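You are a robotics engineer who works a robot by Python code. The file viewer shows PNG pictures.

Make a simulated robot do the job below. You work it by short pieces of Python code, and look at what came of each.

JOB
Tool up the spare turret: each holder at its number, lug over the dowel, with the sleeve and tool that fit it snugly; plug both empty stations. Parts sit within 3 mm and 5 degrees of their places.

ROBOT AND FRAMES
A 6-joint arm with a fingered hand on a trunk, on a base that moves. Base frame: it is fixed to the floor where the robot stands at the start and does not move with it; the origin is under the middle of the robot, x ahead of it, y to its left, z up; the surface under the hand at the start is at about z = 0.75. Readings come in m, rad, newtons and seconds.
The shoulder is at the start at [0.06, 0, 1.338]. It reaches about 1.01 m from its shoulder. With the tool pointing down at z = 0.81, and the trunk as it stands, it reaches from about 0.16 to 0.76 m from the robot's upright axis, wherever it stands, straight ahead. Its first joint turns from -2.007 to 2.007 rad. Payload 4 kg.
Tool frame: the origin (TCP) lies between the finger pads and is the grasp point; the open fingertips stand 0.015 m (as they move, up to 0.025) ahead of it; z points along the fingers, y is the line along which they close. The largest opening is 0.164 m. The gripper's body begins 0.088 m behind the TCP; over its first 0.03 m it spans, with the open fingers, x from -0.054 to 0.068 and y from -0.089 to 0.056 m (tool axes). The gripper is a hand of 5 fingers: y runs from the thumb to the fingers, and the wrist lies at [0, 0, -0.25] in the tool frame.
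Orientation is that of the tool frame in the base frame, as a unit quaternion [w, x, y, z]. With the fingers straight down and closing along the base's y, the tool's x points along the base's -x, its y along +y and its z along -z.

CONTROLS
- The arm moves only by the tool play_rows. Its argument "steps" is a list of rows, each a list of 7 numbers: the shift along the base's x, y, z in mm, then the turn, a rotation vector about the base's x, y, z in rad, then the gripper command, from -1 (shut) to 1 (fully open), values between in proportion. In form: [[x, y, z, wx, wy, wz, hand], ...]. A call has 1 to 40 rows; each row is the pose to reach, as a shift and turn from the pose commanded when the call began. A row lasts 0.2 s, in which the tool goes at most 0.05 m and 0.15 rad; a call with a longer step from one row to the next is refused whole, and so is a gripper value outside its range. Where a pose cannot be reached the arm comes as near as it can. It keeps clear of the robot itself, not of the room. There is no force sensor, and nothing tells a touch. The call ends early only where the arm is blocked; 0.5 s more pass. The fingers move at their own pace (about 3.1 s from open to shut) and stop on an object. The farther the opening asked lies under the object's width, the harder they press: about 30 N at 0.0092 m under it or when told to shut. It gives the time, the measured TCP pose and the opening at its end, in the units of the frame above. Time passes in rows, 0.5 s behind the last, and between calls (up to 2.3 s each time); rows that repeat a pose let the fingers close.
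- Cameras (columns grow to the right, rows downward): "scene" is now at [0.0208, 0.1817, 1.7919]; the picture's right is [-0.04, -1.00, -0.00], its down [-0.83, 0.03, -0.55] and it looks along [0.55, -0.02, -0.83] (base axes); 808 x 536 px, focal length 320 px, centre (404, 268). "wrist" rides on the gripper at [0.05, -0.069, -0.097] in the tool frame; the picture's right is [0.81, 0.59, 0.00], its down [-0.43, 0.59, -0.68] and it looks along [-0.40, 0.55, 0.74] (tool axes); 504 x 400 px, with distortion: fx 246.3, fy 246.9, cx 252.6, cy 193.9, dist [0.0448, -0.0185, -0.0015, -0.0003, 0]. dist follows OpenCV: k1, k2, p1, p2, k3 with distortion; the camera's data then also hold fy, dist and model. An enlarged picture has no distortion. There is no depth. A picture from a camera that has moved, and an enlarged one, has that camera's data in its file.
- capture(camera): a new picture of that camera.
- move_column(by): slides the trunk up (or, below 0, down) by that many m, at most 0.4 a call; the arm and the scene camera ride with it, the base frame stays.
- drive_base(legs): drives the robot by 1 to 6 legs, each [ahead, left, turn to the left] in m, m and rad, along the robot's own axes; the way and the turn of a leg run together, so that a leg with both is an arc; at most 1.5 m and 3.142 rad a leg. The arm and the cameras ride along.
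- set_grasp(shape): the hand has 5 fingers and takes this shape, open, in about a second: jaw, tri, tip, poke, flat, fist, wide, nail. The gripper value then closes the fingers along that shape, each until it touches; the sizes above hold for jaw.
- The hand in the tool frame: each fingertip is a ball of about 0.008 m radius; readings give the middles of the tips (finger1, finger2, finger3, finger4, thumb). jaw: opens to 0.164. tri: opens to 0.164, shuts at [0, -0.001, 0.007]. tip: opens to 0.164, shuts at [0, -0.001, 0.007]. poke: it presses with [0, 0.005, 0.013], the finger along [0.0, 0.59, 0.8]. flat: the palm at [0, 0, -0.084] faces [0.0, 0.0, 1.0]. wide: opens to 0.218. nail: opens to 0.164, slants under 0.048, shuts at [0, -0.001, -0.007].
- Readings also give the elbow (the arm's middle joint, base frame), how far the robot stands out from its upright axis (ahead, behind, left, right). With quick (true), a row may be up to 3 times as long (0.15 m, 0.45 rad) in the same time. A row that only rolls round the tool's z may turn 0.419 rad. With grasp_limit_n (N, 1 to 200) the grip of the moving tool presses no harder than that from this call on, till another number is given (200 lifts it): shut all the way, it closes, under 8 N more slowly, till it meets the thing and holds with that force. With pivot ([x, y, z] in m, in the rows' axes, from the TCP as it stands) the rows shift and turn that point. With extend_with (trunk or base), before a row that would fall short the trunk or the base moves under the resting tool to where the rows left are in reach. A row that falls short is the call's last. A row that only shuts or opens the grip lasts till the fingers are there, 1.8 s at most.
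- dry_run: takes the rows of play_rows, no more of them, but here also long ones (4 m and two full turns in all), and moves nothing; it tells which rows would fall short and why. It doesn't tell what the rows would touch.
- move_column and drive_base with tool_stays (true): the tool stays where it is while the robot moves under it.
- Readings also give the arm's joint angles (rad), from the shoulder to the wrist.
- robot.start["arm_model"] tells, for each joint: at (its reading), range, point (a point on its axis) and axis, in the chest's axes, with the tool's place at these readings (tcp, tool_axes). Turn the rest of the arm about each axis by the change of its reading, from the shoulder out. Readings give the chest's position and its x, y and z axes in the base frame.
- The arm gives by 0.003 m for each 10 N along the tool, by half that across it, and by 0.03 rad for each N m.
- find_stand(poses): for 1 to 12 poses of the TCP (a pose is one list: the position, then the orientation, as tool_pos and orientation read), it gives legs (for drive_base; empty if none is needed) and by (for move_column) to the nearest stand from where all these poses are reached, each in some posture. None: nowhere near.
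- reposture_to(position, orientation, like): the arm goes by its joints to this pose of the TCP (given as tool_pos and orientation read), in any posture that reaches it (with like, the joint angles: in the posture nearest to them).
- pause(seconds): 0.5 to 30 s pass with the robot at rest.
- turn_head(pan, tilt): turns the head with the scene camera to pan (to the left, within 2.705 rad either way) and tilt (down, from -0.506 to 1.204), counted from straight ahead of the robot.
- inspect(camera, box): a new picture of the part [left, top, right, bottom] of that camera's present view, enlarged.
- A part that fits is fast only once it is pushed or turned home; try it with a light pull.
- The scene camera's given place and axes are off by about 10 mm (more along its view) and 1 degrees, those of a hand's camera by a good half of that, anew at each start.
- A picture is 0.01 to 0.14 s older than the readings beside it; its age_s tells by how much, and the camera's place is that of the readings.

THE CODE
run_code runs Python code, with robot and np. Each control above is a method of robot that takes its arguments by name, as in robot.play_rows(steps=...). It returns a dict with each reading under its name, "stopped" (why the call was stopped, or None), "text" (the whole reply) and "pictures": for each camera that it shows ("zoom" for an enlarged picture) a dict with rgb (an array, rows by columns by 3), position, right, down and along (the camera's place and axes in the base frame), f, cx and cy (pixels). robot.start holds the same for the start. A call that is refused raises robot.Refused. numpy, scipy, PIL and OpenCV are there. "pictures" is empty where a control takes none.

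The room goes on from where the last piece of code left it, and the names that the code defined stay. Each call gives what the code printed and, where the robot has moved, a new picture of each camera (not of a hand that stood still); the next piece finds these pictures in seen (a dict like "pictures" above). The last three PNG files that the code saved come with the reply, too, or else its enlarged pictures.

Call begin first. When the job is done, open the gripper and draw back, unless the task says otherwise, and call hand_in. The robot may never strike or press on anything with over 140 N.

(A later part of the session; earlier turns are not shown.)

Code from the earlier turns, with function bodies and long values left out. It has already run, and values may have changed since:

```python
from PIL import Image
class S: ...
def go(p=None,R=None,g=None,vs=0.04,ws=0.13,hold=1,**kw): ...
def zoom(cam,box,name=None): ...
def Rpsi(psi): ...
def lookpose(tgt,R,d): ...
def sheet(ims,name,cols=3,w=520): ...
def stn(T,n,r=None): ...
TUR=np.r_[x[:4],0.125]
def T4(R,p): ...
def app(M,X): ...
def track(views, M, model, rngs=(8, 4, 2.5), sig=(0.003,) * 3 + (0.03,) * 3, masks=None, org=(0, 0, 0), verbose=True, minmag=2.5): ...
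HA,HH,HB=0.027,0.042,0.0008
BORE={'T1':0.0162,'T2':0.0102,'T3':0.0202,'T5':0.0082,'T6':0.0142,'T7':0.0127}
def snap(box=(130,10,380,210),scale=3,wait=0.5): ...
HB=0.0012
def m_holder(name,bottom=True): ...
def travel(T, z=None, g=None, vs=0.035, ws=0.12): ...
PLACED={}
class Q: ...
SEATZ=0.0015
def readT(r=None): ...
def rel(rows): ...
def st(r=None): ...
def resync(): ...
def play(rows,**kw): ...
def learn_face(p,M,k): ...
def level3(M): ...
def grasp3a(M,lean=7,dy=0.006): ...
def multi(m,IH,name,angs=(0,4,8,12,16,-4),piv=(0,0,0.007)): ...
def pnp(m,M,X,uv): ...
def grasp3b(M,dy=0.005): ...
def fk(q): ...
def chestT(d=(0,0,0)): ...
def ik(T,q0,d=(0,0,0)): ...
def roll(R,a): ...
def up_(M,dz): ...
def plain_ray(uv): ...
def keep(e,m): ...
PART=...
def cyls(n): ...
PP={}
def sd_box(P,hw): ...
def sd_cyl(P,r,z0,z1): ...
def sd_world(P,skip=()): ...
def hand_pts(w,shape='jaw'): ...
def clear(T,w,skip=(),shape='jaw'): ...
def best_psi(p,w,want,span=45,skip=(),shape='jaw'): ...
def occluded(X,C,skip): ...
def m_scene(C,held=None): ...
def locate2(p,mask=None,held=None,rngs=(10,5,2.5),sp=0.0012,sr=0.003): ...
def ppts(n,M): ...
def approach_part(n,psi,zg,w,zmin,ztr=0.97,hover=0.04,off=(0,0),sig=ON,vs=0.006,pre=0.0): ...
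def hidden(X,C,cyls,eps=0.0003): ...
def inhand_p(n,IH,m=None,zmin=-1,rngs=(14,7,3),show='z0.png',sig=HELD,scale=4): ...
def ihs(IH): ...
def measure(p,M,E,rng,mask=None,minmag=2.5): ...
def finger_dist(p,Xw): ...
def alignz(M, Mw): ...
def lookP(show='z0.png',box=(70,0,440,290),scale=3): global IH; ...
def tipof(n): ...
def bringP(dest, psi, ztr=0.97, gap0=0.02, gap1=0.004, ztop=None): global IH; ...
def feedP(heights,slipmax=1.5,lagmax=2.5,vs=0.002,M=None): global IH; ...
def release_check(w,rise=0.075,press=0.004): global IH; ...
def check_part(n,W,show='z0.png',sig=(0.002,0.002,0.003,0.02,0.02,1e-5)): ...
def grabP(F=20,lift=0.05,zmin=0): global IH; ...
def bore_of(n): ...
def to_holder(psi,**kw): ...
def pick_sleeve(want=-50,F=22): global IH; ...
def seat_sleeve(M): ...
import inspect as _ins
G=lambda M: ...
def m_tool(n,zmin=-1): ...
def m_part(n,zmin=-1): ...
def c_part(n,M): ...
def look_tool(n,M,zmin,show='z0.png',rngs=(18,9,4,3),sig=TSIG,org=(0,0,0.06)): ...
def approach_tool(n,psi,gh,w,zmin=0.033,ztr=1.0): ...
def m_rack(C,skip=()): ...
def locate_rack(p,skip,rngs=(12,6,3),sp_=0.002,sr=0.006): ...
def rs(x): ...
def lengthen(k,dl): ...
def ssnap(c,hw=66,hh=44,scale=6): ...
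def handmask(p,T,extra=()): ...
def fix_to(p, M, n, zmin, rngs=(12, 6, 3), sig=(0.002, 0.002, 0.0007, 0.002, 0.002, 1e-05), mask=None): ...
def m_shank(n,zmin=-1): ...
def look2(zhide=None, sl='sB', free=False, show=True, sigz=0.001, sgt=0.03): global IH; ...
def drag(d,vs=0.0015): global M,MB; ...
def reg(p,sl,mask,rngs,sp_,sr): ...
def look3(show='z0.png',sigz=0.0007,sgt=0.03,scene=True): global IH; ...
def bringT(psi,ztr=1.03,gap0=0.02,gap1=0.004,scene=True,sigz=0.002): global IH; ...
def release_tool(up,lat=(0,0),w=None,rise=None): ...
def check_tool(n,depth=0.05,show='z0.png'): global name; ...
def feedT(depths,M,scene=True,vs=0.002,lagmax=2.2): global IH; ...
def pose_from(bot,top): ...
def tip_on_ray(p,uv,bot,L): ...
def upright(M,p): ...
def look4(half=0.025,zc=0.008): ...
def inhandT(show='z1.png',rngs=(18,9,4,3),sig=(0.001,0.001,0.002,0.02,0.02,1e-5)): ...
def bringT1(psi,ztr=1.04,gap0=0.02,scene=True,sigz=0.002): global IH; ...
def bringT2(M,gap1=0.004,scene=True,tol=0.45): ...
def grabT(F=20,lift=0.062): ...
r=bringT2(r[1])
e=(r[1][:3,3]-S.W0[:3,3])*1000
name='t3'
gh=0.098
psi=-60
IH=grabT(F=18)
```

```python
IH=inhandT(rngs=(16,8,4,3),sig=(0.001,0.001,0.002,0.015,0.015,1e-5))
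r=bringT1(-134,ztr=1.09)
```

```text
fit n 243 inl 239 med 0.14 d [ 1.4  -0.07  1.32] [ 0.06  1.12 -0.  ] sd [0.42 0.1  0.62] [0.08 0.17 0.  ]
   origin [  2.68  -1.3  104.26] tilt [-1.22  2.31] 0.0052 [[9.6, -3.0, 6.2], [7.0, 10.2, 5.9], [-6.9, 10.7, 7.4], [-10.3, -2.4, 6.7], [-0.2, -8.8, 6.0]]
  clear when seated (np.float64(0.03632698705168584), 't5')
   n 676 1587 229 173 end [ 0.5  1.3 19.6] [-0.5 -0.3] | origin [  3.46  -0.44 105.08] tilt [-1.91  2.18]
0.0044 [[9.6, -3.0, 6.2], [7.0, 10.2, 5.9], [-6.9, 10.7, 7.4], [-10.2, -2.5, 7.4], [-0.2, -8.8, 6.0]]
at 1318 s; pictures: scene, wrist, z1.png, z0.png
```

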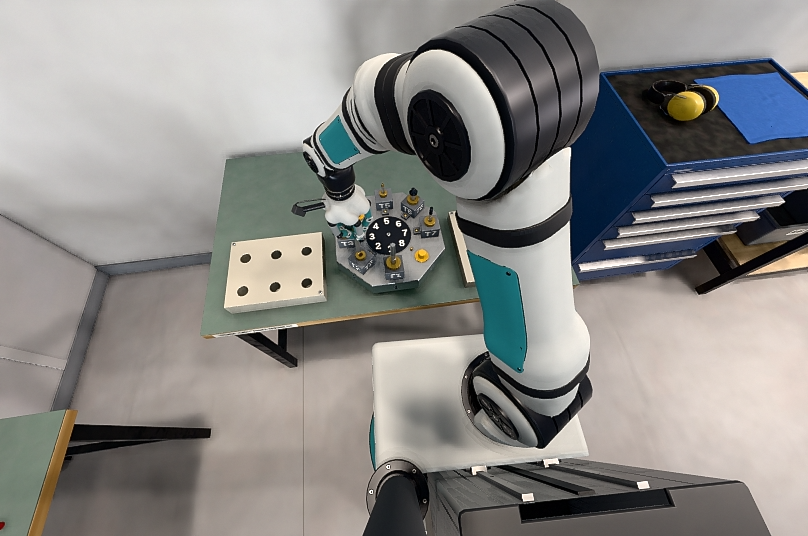

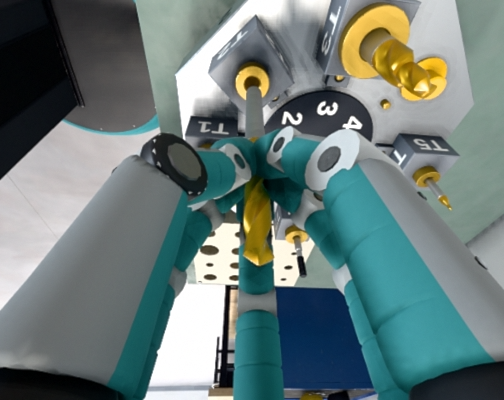

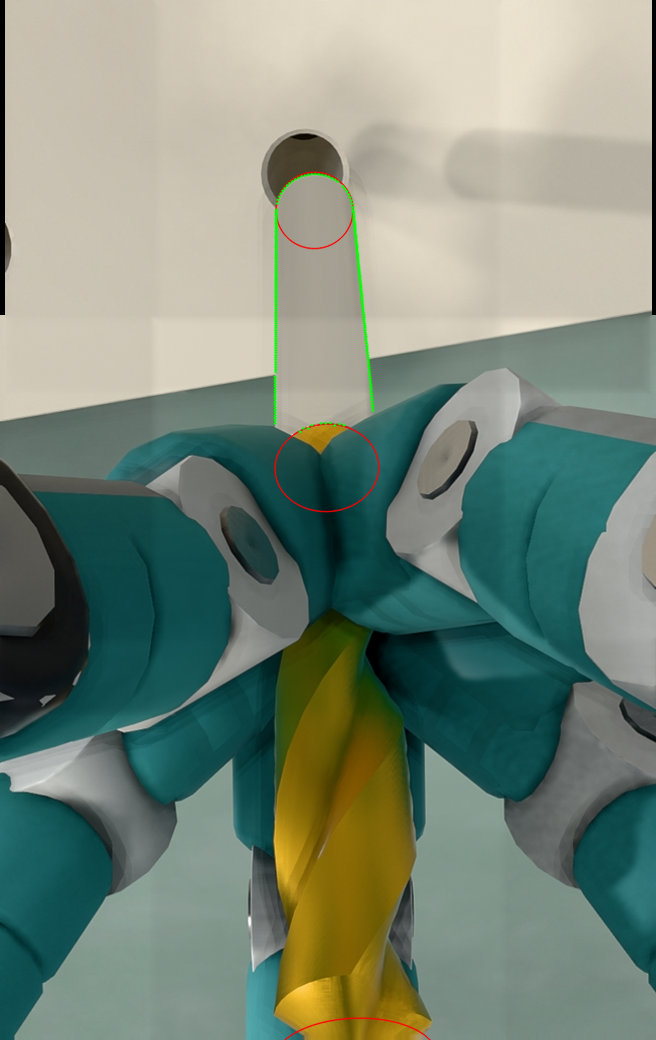

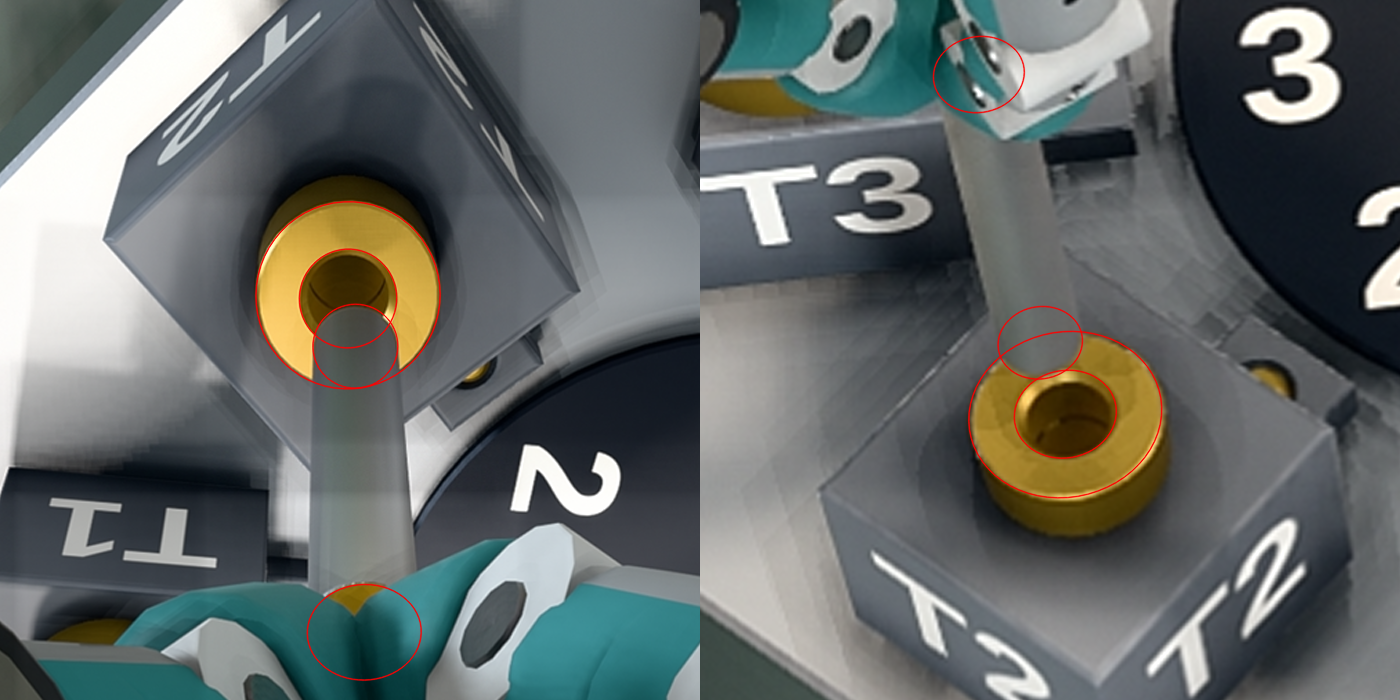

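```python
r=bringT2(r[1]); Image.open('z0.png').save('z2.png')
e=(r[1][:3,3]-S.W0[:3,3])*1000
if np.hypot(*e[:2])<0.7: ok,M=feedT([4,14,26,40,46,50,53],r[1]); print(ok)
```

```text
n 614 1543 226 192 end [ 0.6 -0.7  5.2] [-0.3 -0.2] | origin [  3.48  -0.46 105.06] tilt [-1.93  2.24]
   >> tip err [ 0.56 -0.71  1.17] rot [ 0.2  -0.29  0.07]
   n 611 1538 226 184 end [ 0.4 -0.5  4.4] [-0.3 -0.2] | origin [  3.48  -0.44 105.1 ] tilt [-1.94  2.24]
   >> tip err [ 0.41 -0.48  0.35] rot [ 0.22 -0.28  0.08]
   n 576 1541 197 187 end [0.8 0.5 4.1] [-0.4 -0.4] | origin [  3.78  -0.39 104.81] tilt [-2.1   2.17]
   >> tip err [0.8  0.55 0.09] rot [ 0.39 -0.42  0.12]
   n 590 1535 182 177 end [-0.2 -0.4  4.7] [0.1 0.3] | origin [  3.74  -0.18 104.76] tilt [-2.06  2.03]
   >> tip err [-0.24 -0.45  0.66] rot [-0.3   0.11  0.09]
   n 606 1543 225 179 end [-0.8 -0.1  5.3] [0.3 0.3] | origin [  3.5   -0.42 104.87] tilt [-1.92  2.21]
   >> tip err [-0.78 -0.14  1.29] rot [-0.31  0.31  0.06]
   n 583 1545 193 174 end [0.1 0.2 4.1] [0.4 0.2] | origin [  3.54  -0.54 104.88] tilt [-1.95  2.3 ]
   >> tip err [0.12 0.18 0.11] rot [-0.24  0.43  0.08]
   n 557 1499 163 117 end [ 0.5 -0.1 -4.1] [0.6 0.7] | origin [  2.91  -0.34 104.88] tilt [-1.56  2.13]
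  depth 4 lag -0.1 slip -0.0 gap 0.0043 cmd-hand z -1.0
   n 481 1439 136 92 end [  0.3  -0.6 -13.9] [0.2 0.6] | origin [  3.55   0.01 104.87] tilt [-1.88  1.89]
  depth 14 lag 0.1 slip -0.0 gap 0.0041 cmd-hand z -1.1
   n 406 1415 97 62 end [  0.1  -0.4 -26.1] [0.3 0.9] | origin [  3.11   0.32 104.93] tilt [-1.59  1.7 ]
  depth 26 lag -0.1 slip 0.1 gap 0.0042 cmd-hand z -1.0
   n 340 1373 48 31 end [ -0.1  -0.3 -40.1] [0.3 0.7] | origin [  3.06   0.13 104.91] tilt [-1.61  1.86]
  depth 40 lag -0.1 slip -0.0 gap 0.0048 cmd-hand z -1.0
   n 339 1325 35 12 end [ -0.3  -0.9 -45.8] [0.2 0.7] | origin [  3.39   0.02 104.87] tilt [-1.61  1.86]
  depth 46 lag 0.2 slip -0.0 gap 0.0045 cmd-hand z -1.2
   n 322 1325 19 3 end [ -0.2  -0.3 -49.6] [0.2 0.8] | origin [  3.08   0.14 104.84] tilt [-1.61  1.86]
  depth 50 lag 0.4 slip -0.0 gap 0.0048 cmd-hand z -1.5
   n 315 1312 22 5 end [ -0.   -0.6 -50.2] [0.2 0.6] | origin [  3.06   0.08 104.8 ] tilt [-1.61  1.87]
  depth 53 lag 2.8 slip -0.0 gap 0.0045 cmd-hand z -4.3
  halt
False
at 1341 s; pictures: scene, wrist, z2.png, z0.png
```

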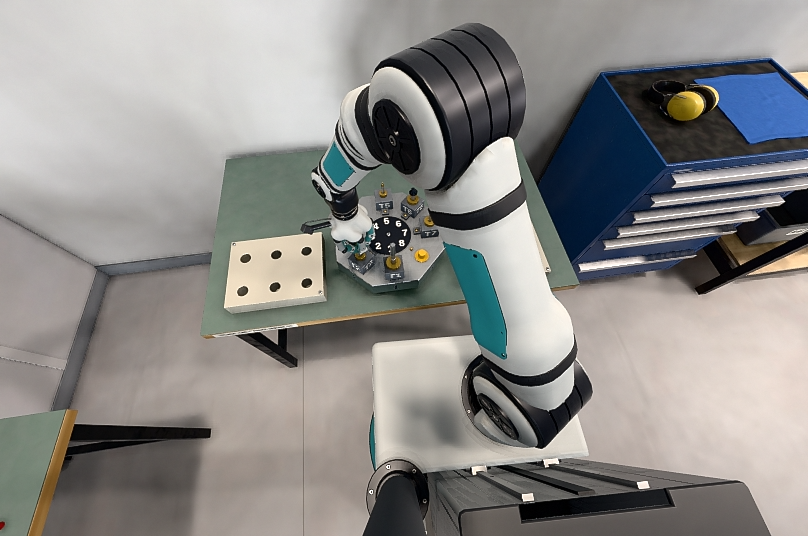

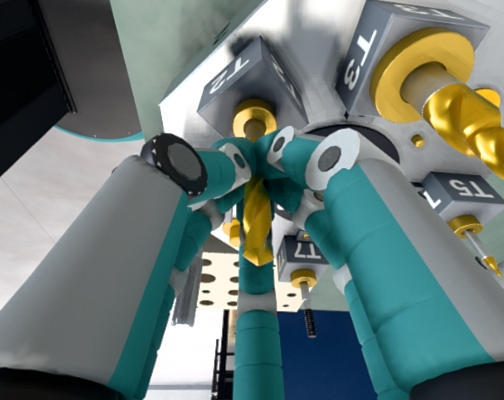

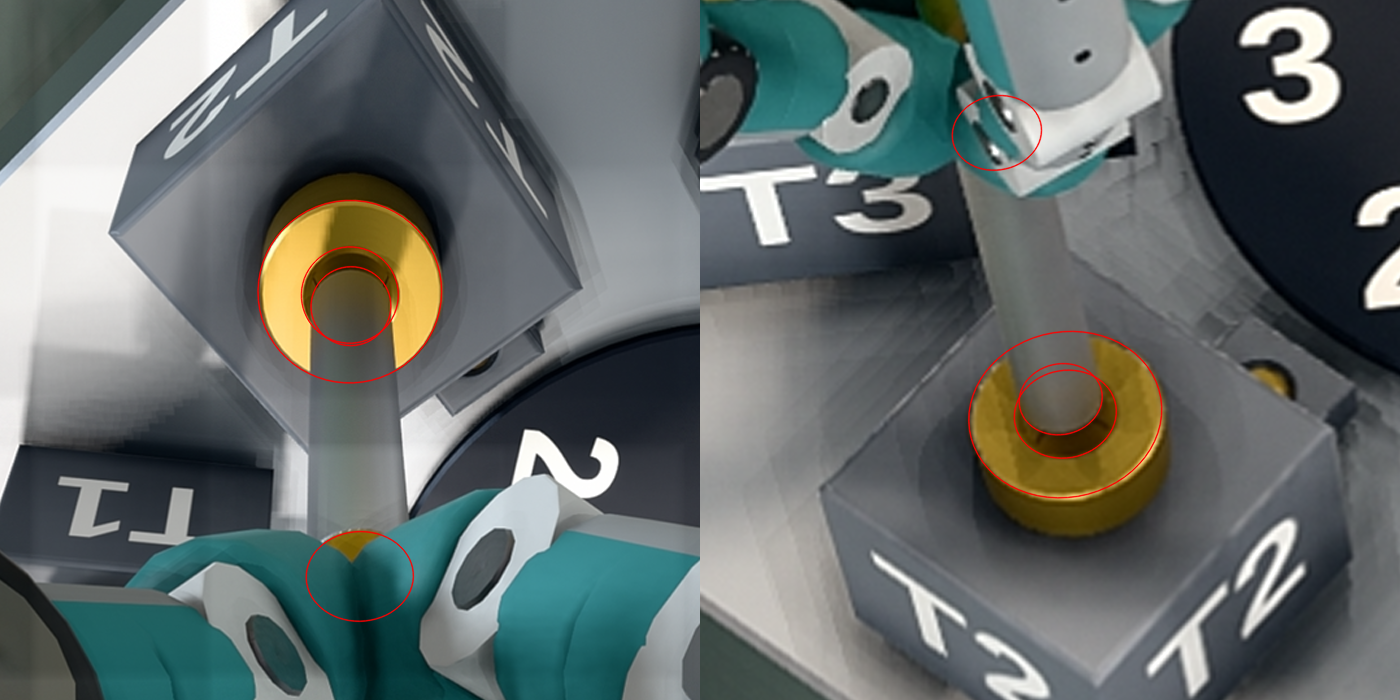

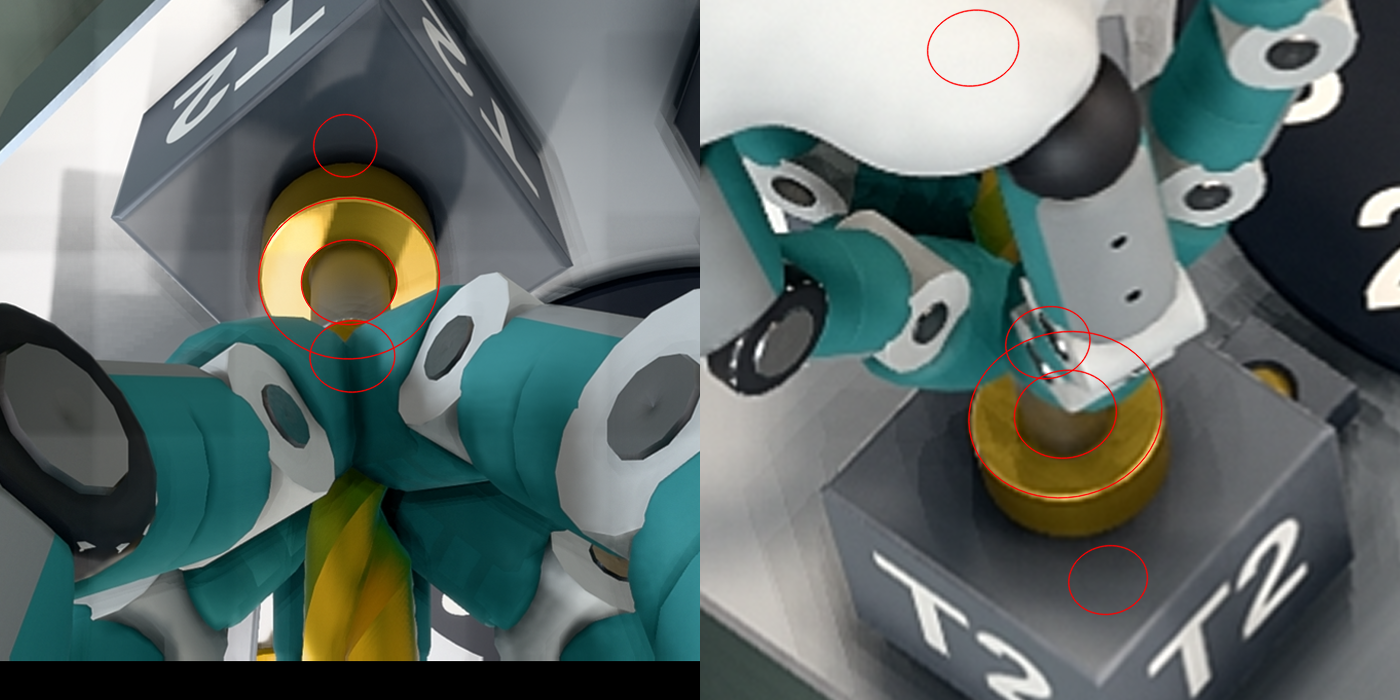

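```python
M=release_tool(0.003); Image.open('z0.png').save('z2.png')
go(np.r_[S.p[:2],1.05],vs=0.015); name=None; FV=[]
tgt=np.r_[TUR[:2],0.85]
for psi in (-208,-118,-28,55):
    R=Rpsi(psi); p=lookpose(tgt,R,0.36); p[2]=max(p[2],1.03); print(psi,np.round(p,3),clear(T4(R,p),0.164))
    travel(T4(R,p),z=1.05,g=1.0,vs=0.03)
    if S.stopped: break
    go(p,R,vs=0.015,hold=3); FV.append(snap((110,50,400,320),4)); print(np.round(S.last['joint angles'],2))
sheet(FV,'z0.png',2,900)
```

```text
t3 end [ -0.   -0.1 -49.3] tilt [ 0.1 -0.1] n 140
-208 [0.739 0.106 1.03 ] (np.float64(0.09194876973312974), 't4')
[-0.36  0.9   0.    1.05  0.    1.18  2.41]
-118 [0.527 0.179 1.03 ] (np.float64(0.05101338839397171), 't3')
[-0.62  0.48  0.    1.77  0.    0.9   1.11]
-28 [ 0.454 -0.033  1.03 ] (np.float64(0.056477122281902416), 't5')
[-0.27  0.11  0.    2.29 -0.    0.74 -0.81]
55 [ 0.648 -0.113  1.03 ] (np.float64(0.08959197780431352), 't2')
[-0.04  0.53  0.    1.69  0.    0.92 -2.5 ]
at 1369 s; pictures: scene, wrist, z2.png, z0.png
```

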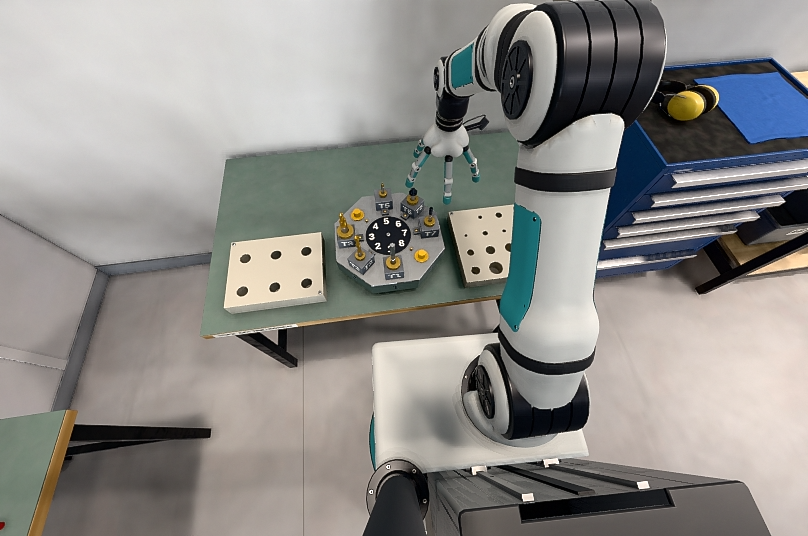

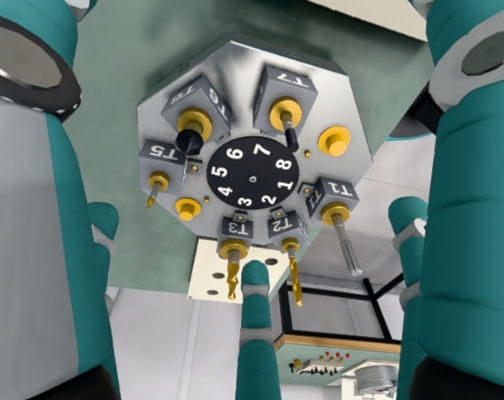

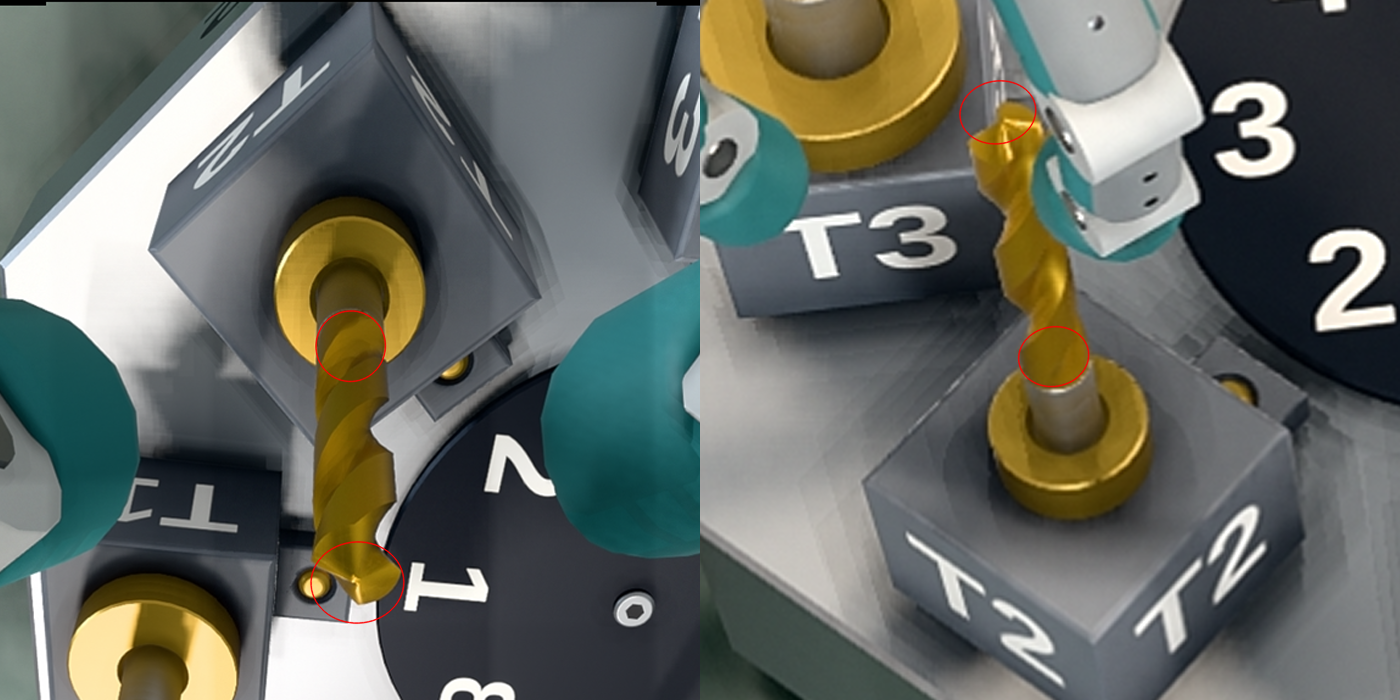

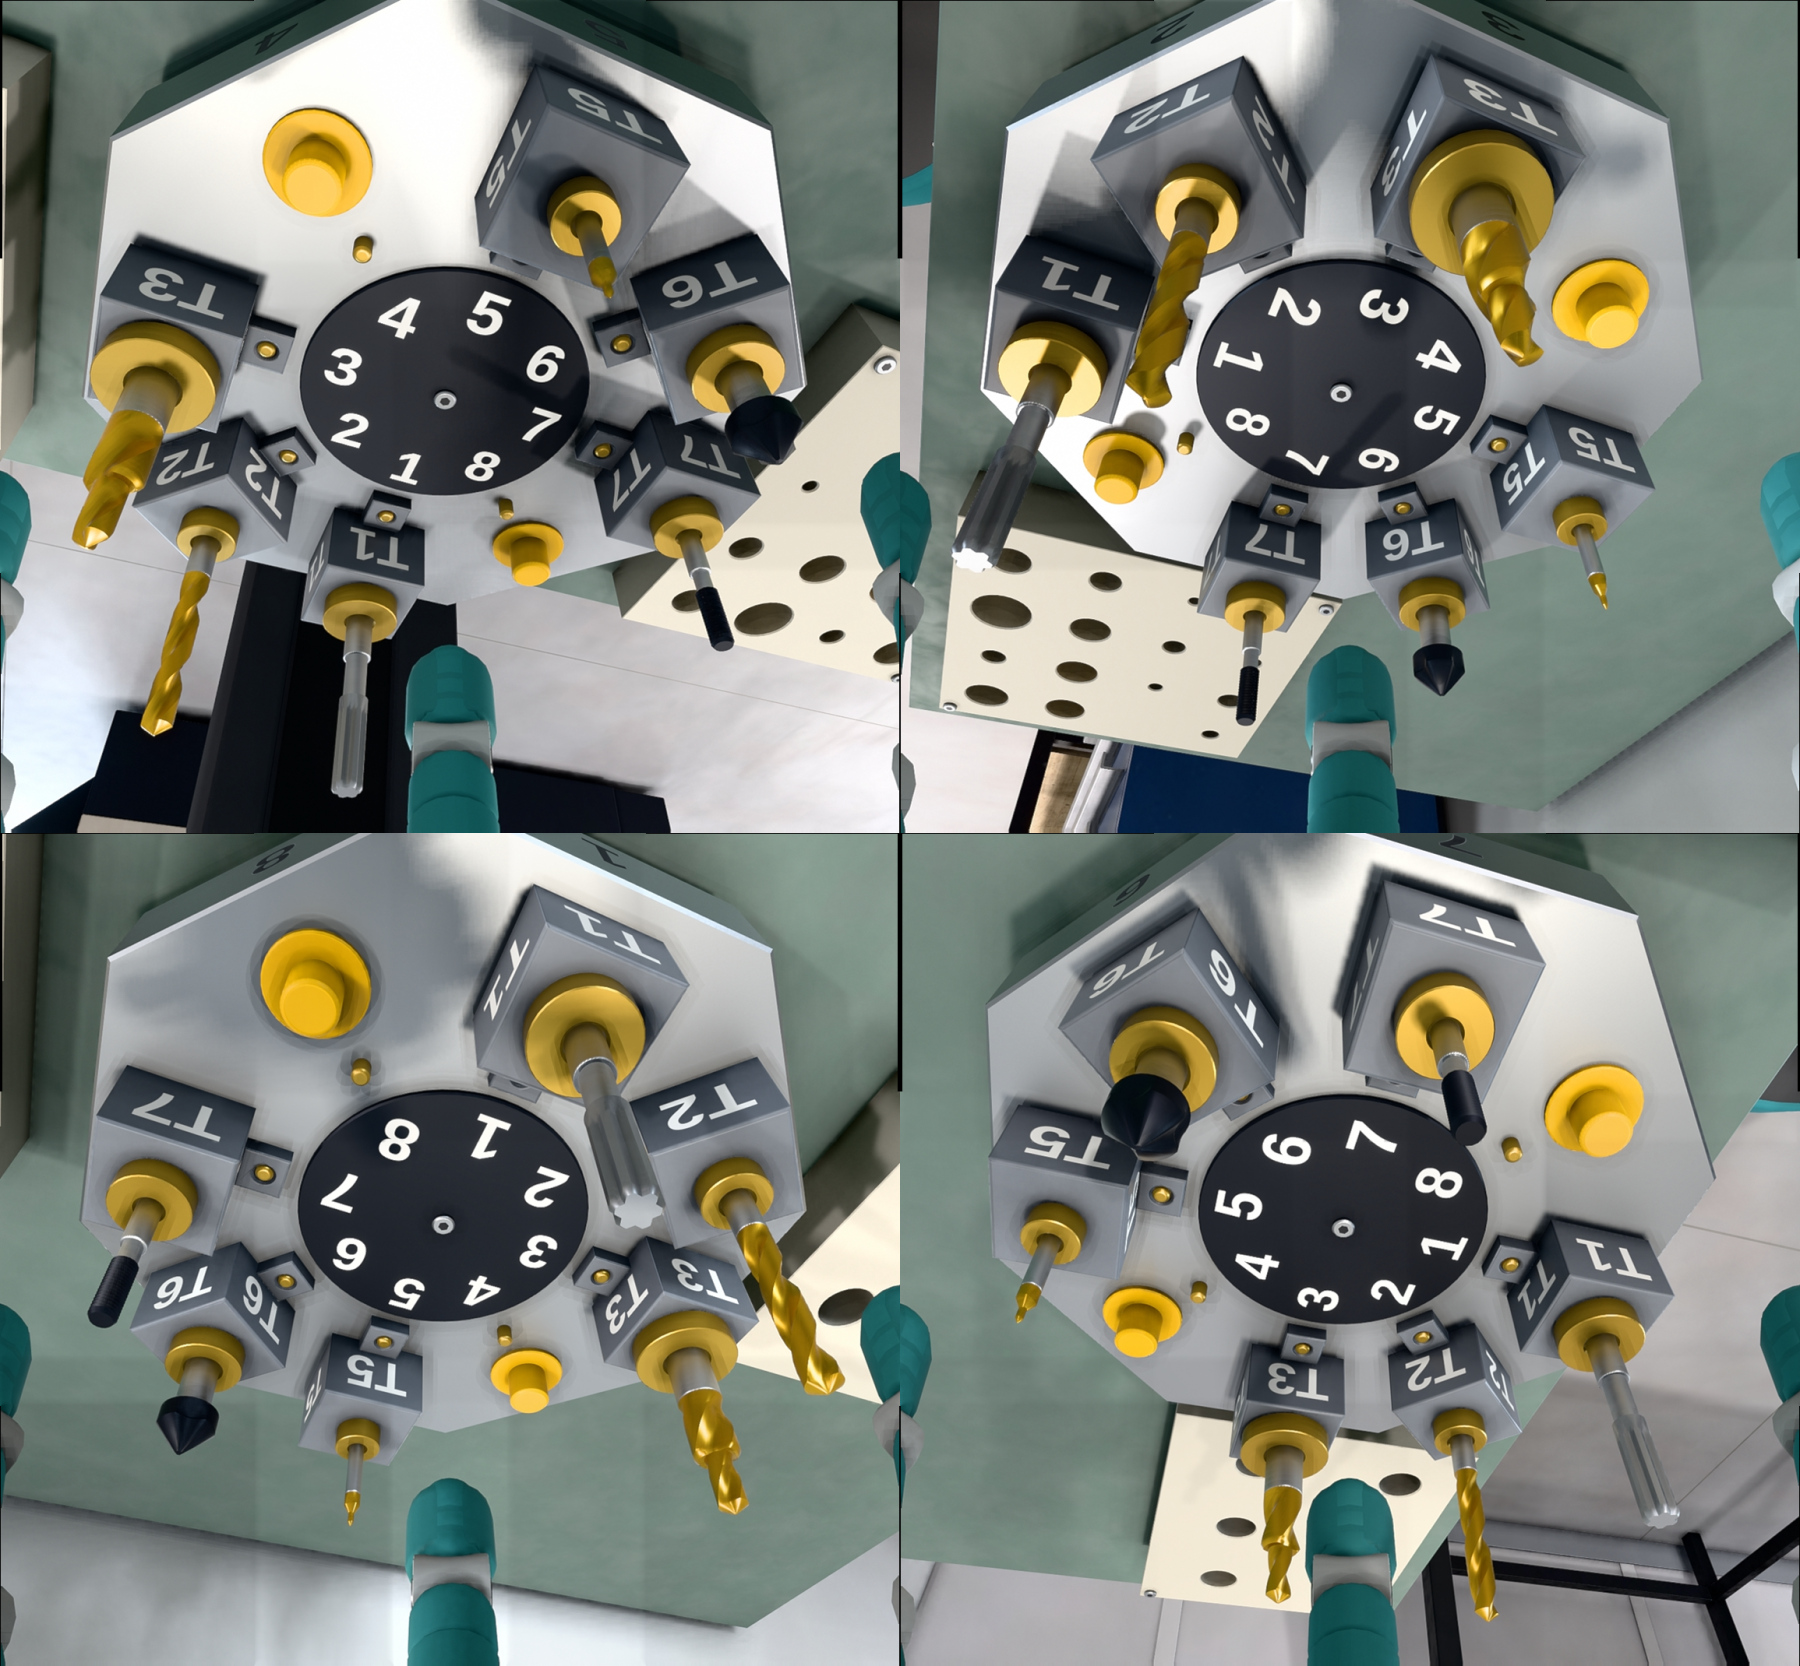

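```python
with Q():
    for v in FV: locate2(v)
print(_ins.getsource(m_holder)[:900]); print(HH,HB,SEATZ)
def vis(model,M,own):
    def f(C):
        out=[]
        for e in model(C):
            if len(e[0]): out.append(keep(e,~occluded(app(M,e[0]),app(M,C),own)))
        return out
    return f
for k,M0 in PLACED.items():
    n=int(k[1]); 
    with Q(): M=track(FV,M0,vis(m_holder(k,bottom=False),M0,[k]),(6,3,2),sig=(0.003,0.003,0.003,0.03,0.03,0.03))
    c=stn(TUR,n); out=(c-TUR[:3])[:2]; ax=np.degrees(np.arctan2(M[1,0],M[0,0])-np.arctan2(out[1],out[0])); ax=(ax+45)%90-45
    print(k,'vs station',np.round((M[:3,3]-c)*1000,1),'tilt',np.round(np.degrees(M[:2,2]),1),'yaw %.1f'%ax,'n',S.inl.sum())
for k in ('sA','sB','sC','sD','sE','sF','p1','p2'):
    c=bore_of(PART[k]['to']) if k[0]=='s' else stn(TUR,4 if k=='p1' else 8); M0=T4(np.eye(3),c)
    with Q(): M=track(FV,M0,vis(m_part(k,0),M0,[k]+(['T%d'%PART[k]['to']] if k[0]=='s' else [])),(6,3,2),sig=(0.003,0.003,0.003,0.03,0.03,1e-5))
    print(k,np.round((M[:3,3]-c)*1000,1),'tilt',np.round(np.degrees(M[:2,2]),1),'n',S.inl.sum())
for k in ('t1','t2','t3','t4','t5','t6'):
    sl=PART[k]['to']; M0=PP[k]
    with Q(): M=track(FV,M0,vis(m_part(k,0.054),M0,[k,sl]),(6,3,2),sig=(0.002,0.002,0.003,0.03,0.03,1e-5),org=(0,0,0.05))
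    print(k,'in',sl,'T%d'%PART[sl]['to'],np.round((app(M,[0,0,0.05])-PP[sl][:3,3]-[0,0,0.012])*1000,1),'tilt',np.round(np.degrees(M[:2,2]),1),'n',S.inl.sum())
print(BORE)
```

```text
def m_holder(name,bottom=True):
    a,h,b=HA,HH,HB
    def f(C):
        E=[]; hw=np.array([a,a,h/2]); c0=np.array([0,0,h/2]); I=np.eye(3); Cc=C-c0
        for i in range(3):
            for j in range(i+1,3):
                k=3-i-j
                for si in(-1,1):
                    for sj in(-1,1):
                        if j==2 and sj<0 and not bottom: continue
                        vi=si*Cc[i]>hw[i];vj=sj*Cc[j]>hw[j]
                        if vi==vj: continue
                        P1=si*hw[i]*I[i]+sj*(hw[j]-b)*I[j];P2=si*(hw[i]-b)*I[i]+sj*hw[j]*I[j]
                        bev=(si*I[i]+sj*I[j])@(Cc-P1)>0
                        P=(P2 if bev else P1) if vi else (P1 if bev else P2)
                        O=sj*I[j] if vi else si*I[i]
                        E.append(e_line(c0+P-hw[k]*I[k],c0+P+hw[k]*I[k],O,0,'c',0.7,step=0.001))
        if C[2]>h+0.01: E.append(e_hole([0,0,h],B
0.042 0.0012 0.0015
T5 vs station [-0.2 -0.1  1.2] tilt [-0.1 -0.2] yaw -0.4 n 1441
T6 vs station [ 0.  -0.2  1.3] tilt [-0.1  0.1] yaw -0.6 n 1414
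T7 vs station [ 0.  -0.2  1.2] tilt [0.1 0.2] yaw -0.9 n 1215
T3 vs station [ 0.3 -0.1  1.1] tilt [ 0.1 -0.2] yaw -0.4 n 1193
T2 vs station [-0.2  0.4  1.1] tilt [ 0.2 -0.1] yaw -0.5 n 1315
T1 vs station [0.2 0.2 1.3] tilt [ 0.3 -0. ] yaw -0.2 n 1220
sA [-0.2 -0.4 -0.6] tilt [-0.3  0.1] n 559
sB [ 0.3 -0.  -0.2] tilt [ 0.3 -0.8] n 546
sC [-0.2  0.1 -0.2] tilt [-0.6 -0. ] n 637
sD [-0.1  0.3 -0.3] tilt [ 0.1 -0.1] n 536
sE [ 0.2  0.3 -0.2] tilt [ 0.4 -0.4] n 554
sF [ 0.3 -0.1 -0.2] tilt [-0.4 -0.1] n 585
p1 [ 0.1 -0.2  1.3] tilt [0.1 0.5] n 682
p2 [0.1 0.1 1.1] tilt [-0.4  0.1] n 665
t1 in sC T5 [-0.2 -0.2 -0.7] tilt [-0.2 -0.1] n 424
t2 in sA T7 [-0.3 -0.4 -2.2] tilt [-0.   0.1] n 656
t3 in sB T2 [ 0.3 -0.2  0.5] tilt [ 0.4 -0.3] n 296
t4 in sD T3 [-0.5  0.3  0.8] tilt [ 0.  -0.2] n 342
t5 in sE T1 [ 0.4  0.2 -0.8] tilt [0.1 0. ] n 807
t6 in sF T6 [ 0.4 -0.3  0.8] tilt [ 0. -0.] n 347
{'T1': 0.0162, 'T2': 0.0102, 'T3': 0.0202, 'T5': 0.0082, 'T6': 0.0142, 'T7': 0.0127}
at 1369 s; pictures: none, as the robot has not moved
```

```python
go(np.r_[S.p[:2],1.09],vs=0.015); travel(T4(Rpsi(-30),[0.40,-0.36,1.09]),z=1.09,g=1.0,vs=0.03); go(hold=10)
print(S.stopped,S.last['tool_pos'],S.last['finger_gap'])
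p=zoom('scene',(195,115,595,380),'z0.png'); p=zoom('scene',(320,175,460,300),'z1.png')
```

```text
False [0.4002, -0.3603, 1.0892] 0.1642
at 1377 s; pictures: scene, wrist, z0.png, z1.png
```

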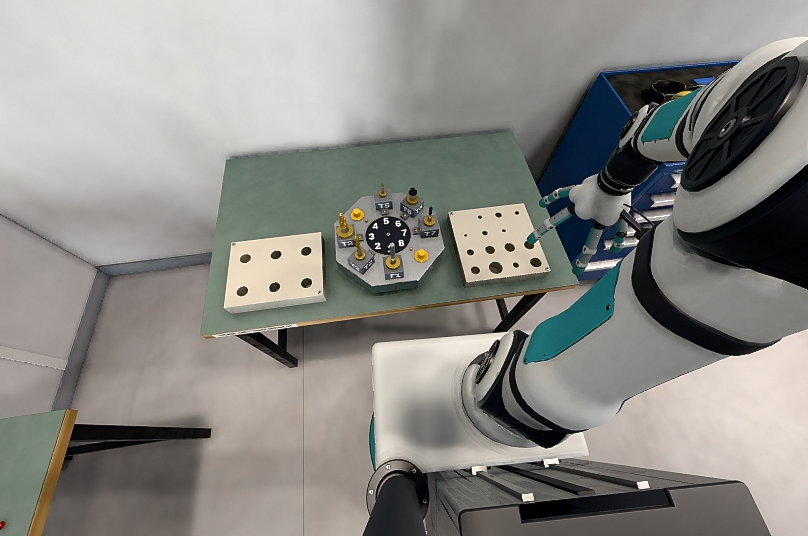

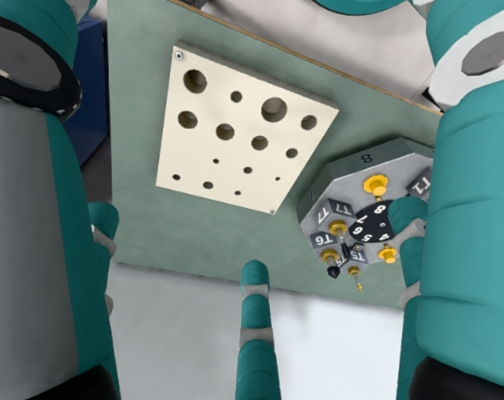

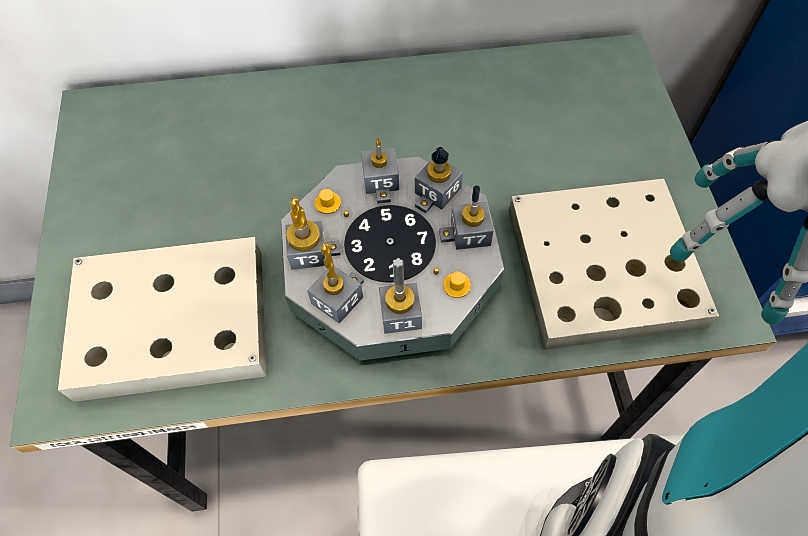

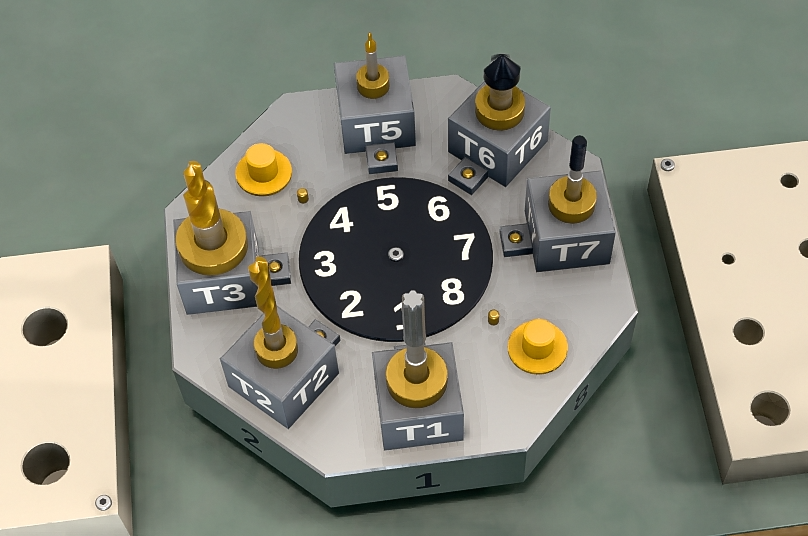

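Request:
hand_in()

```text
Handed in.
```

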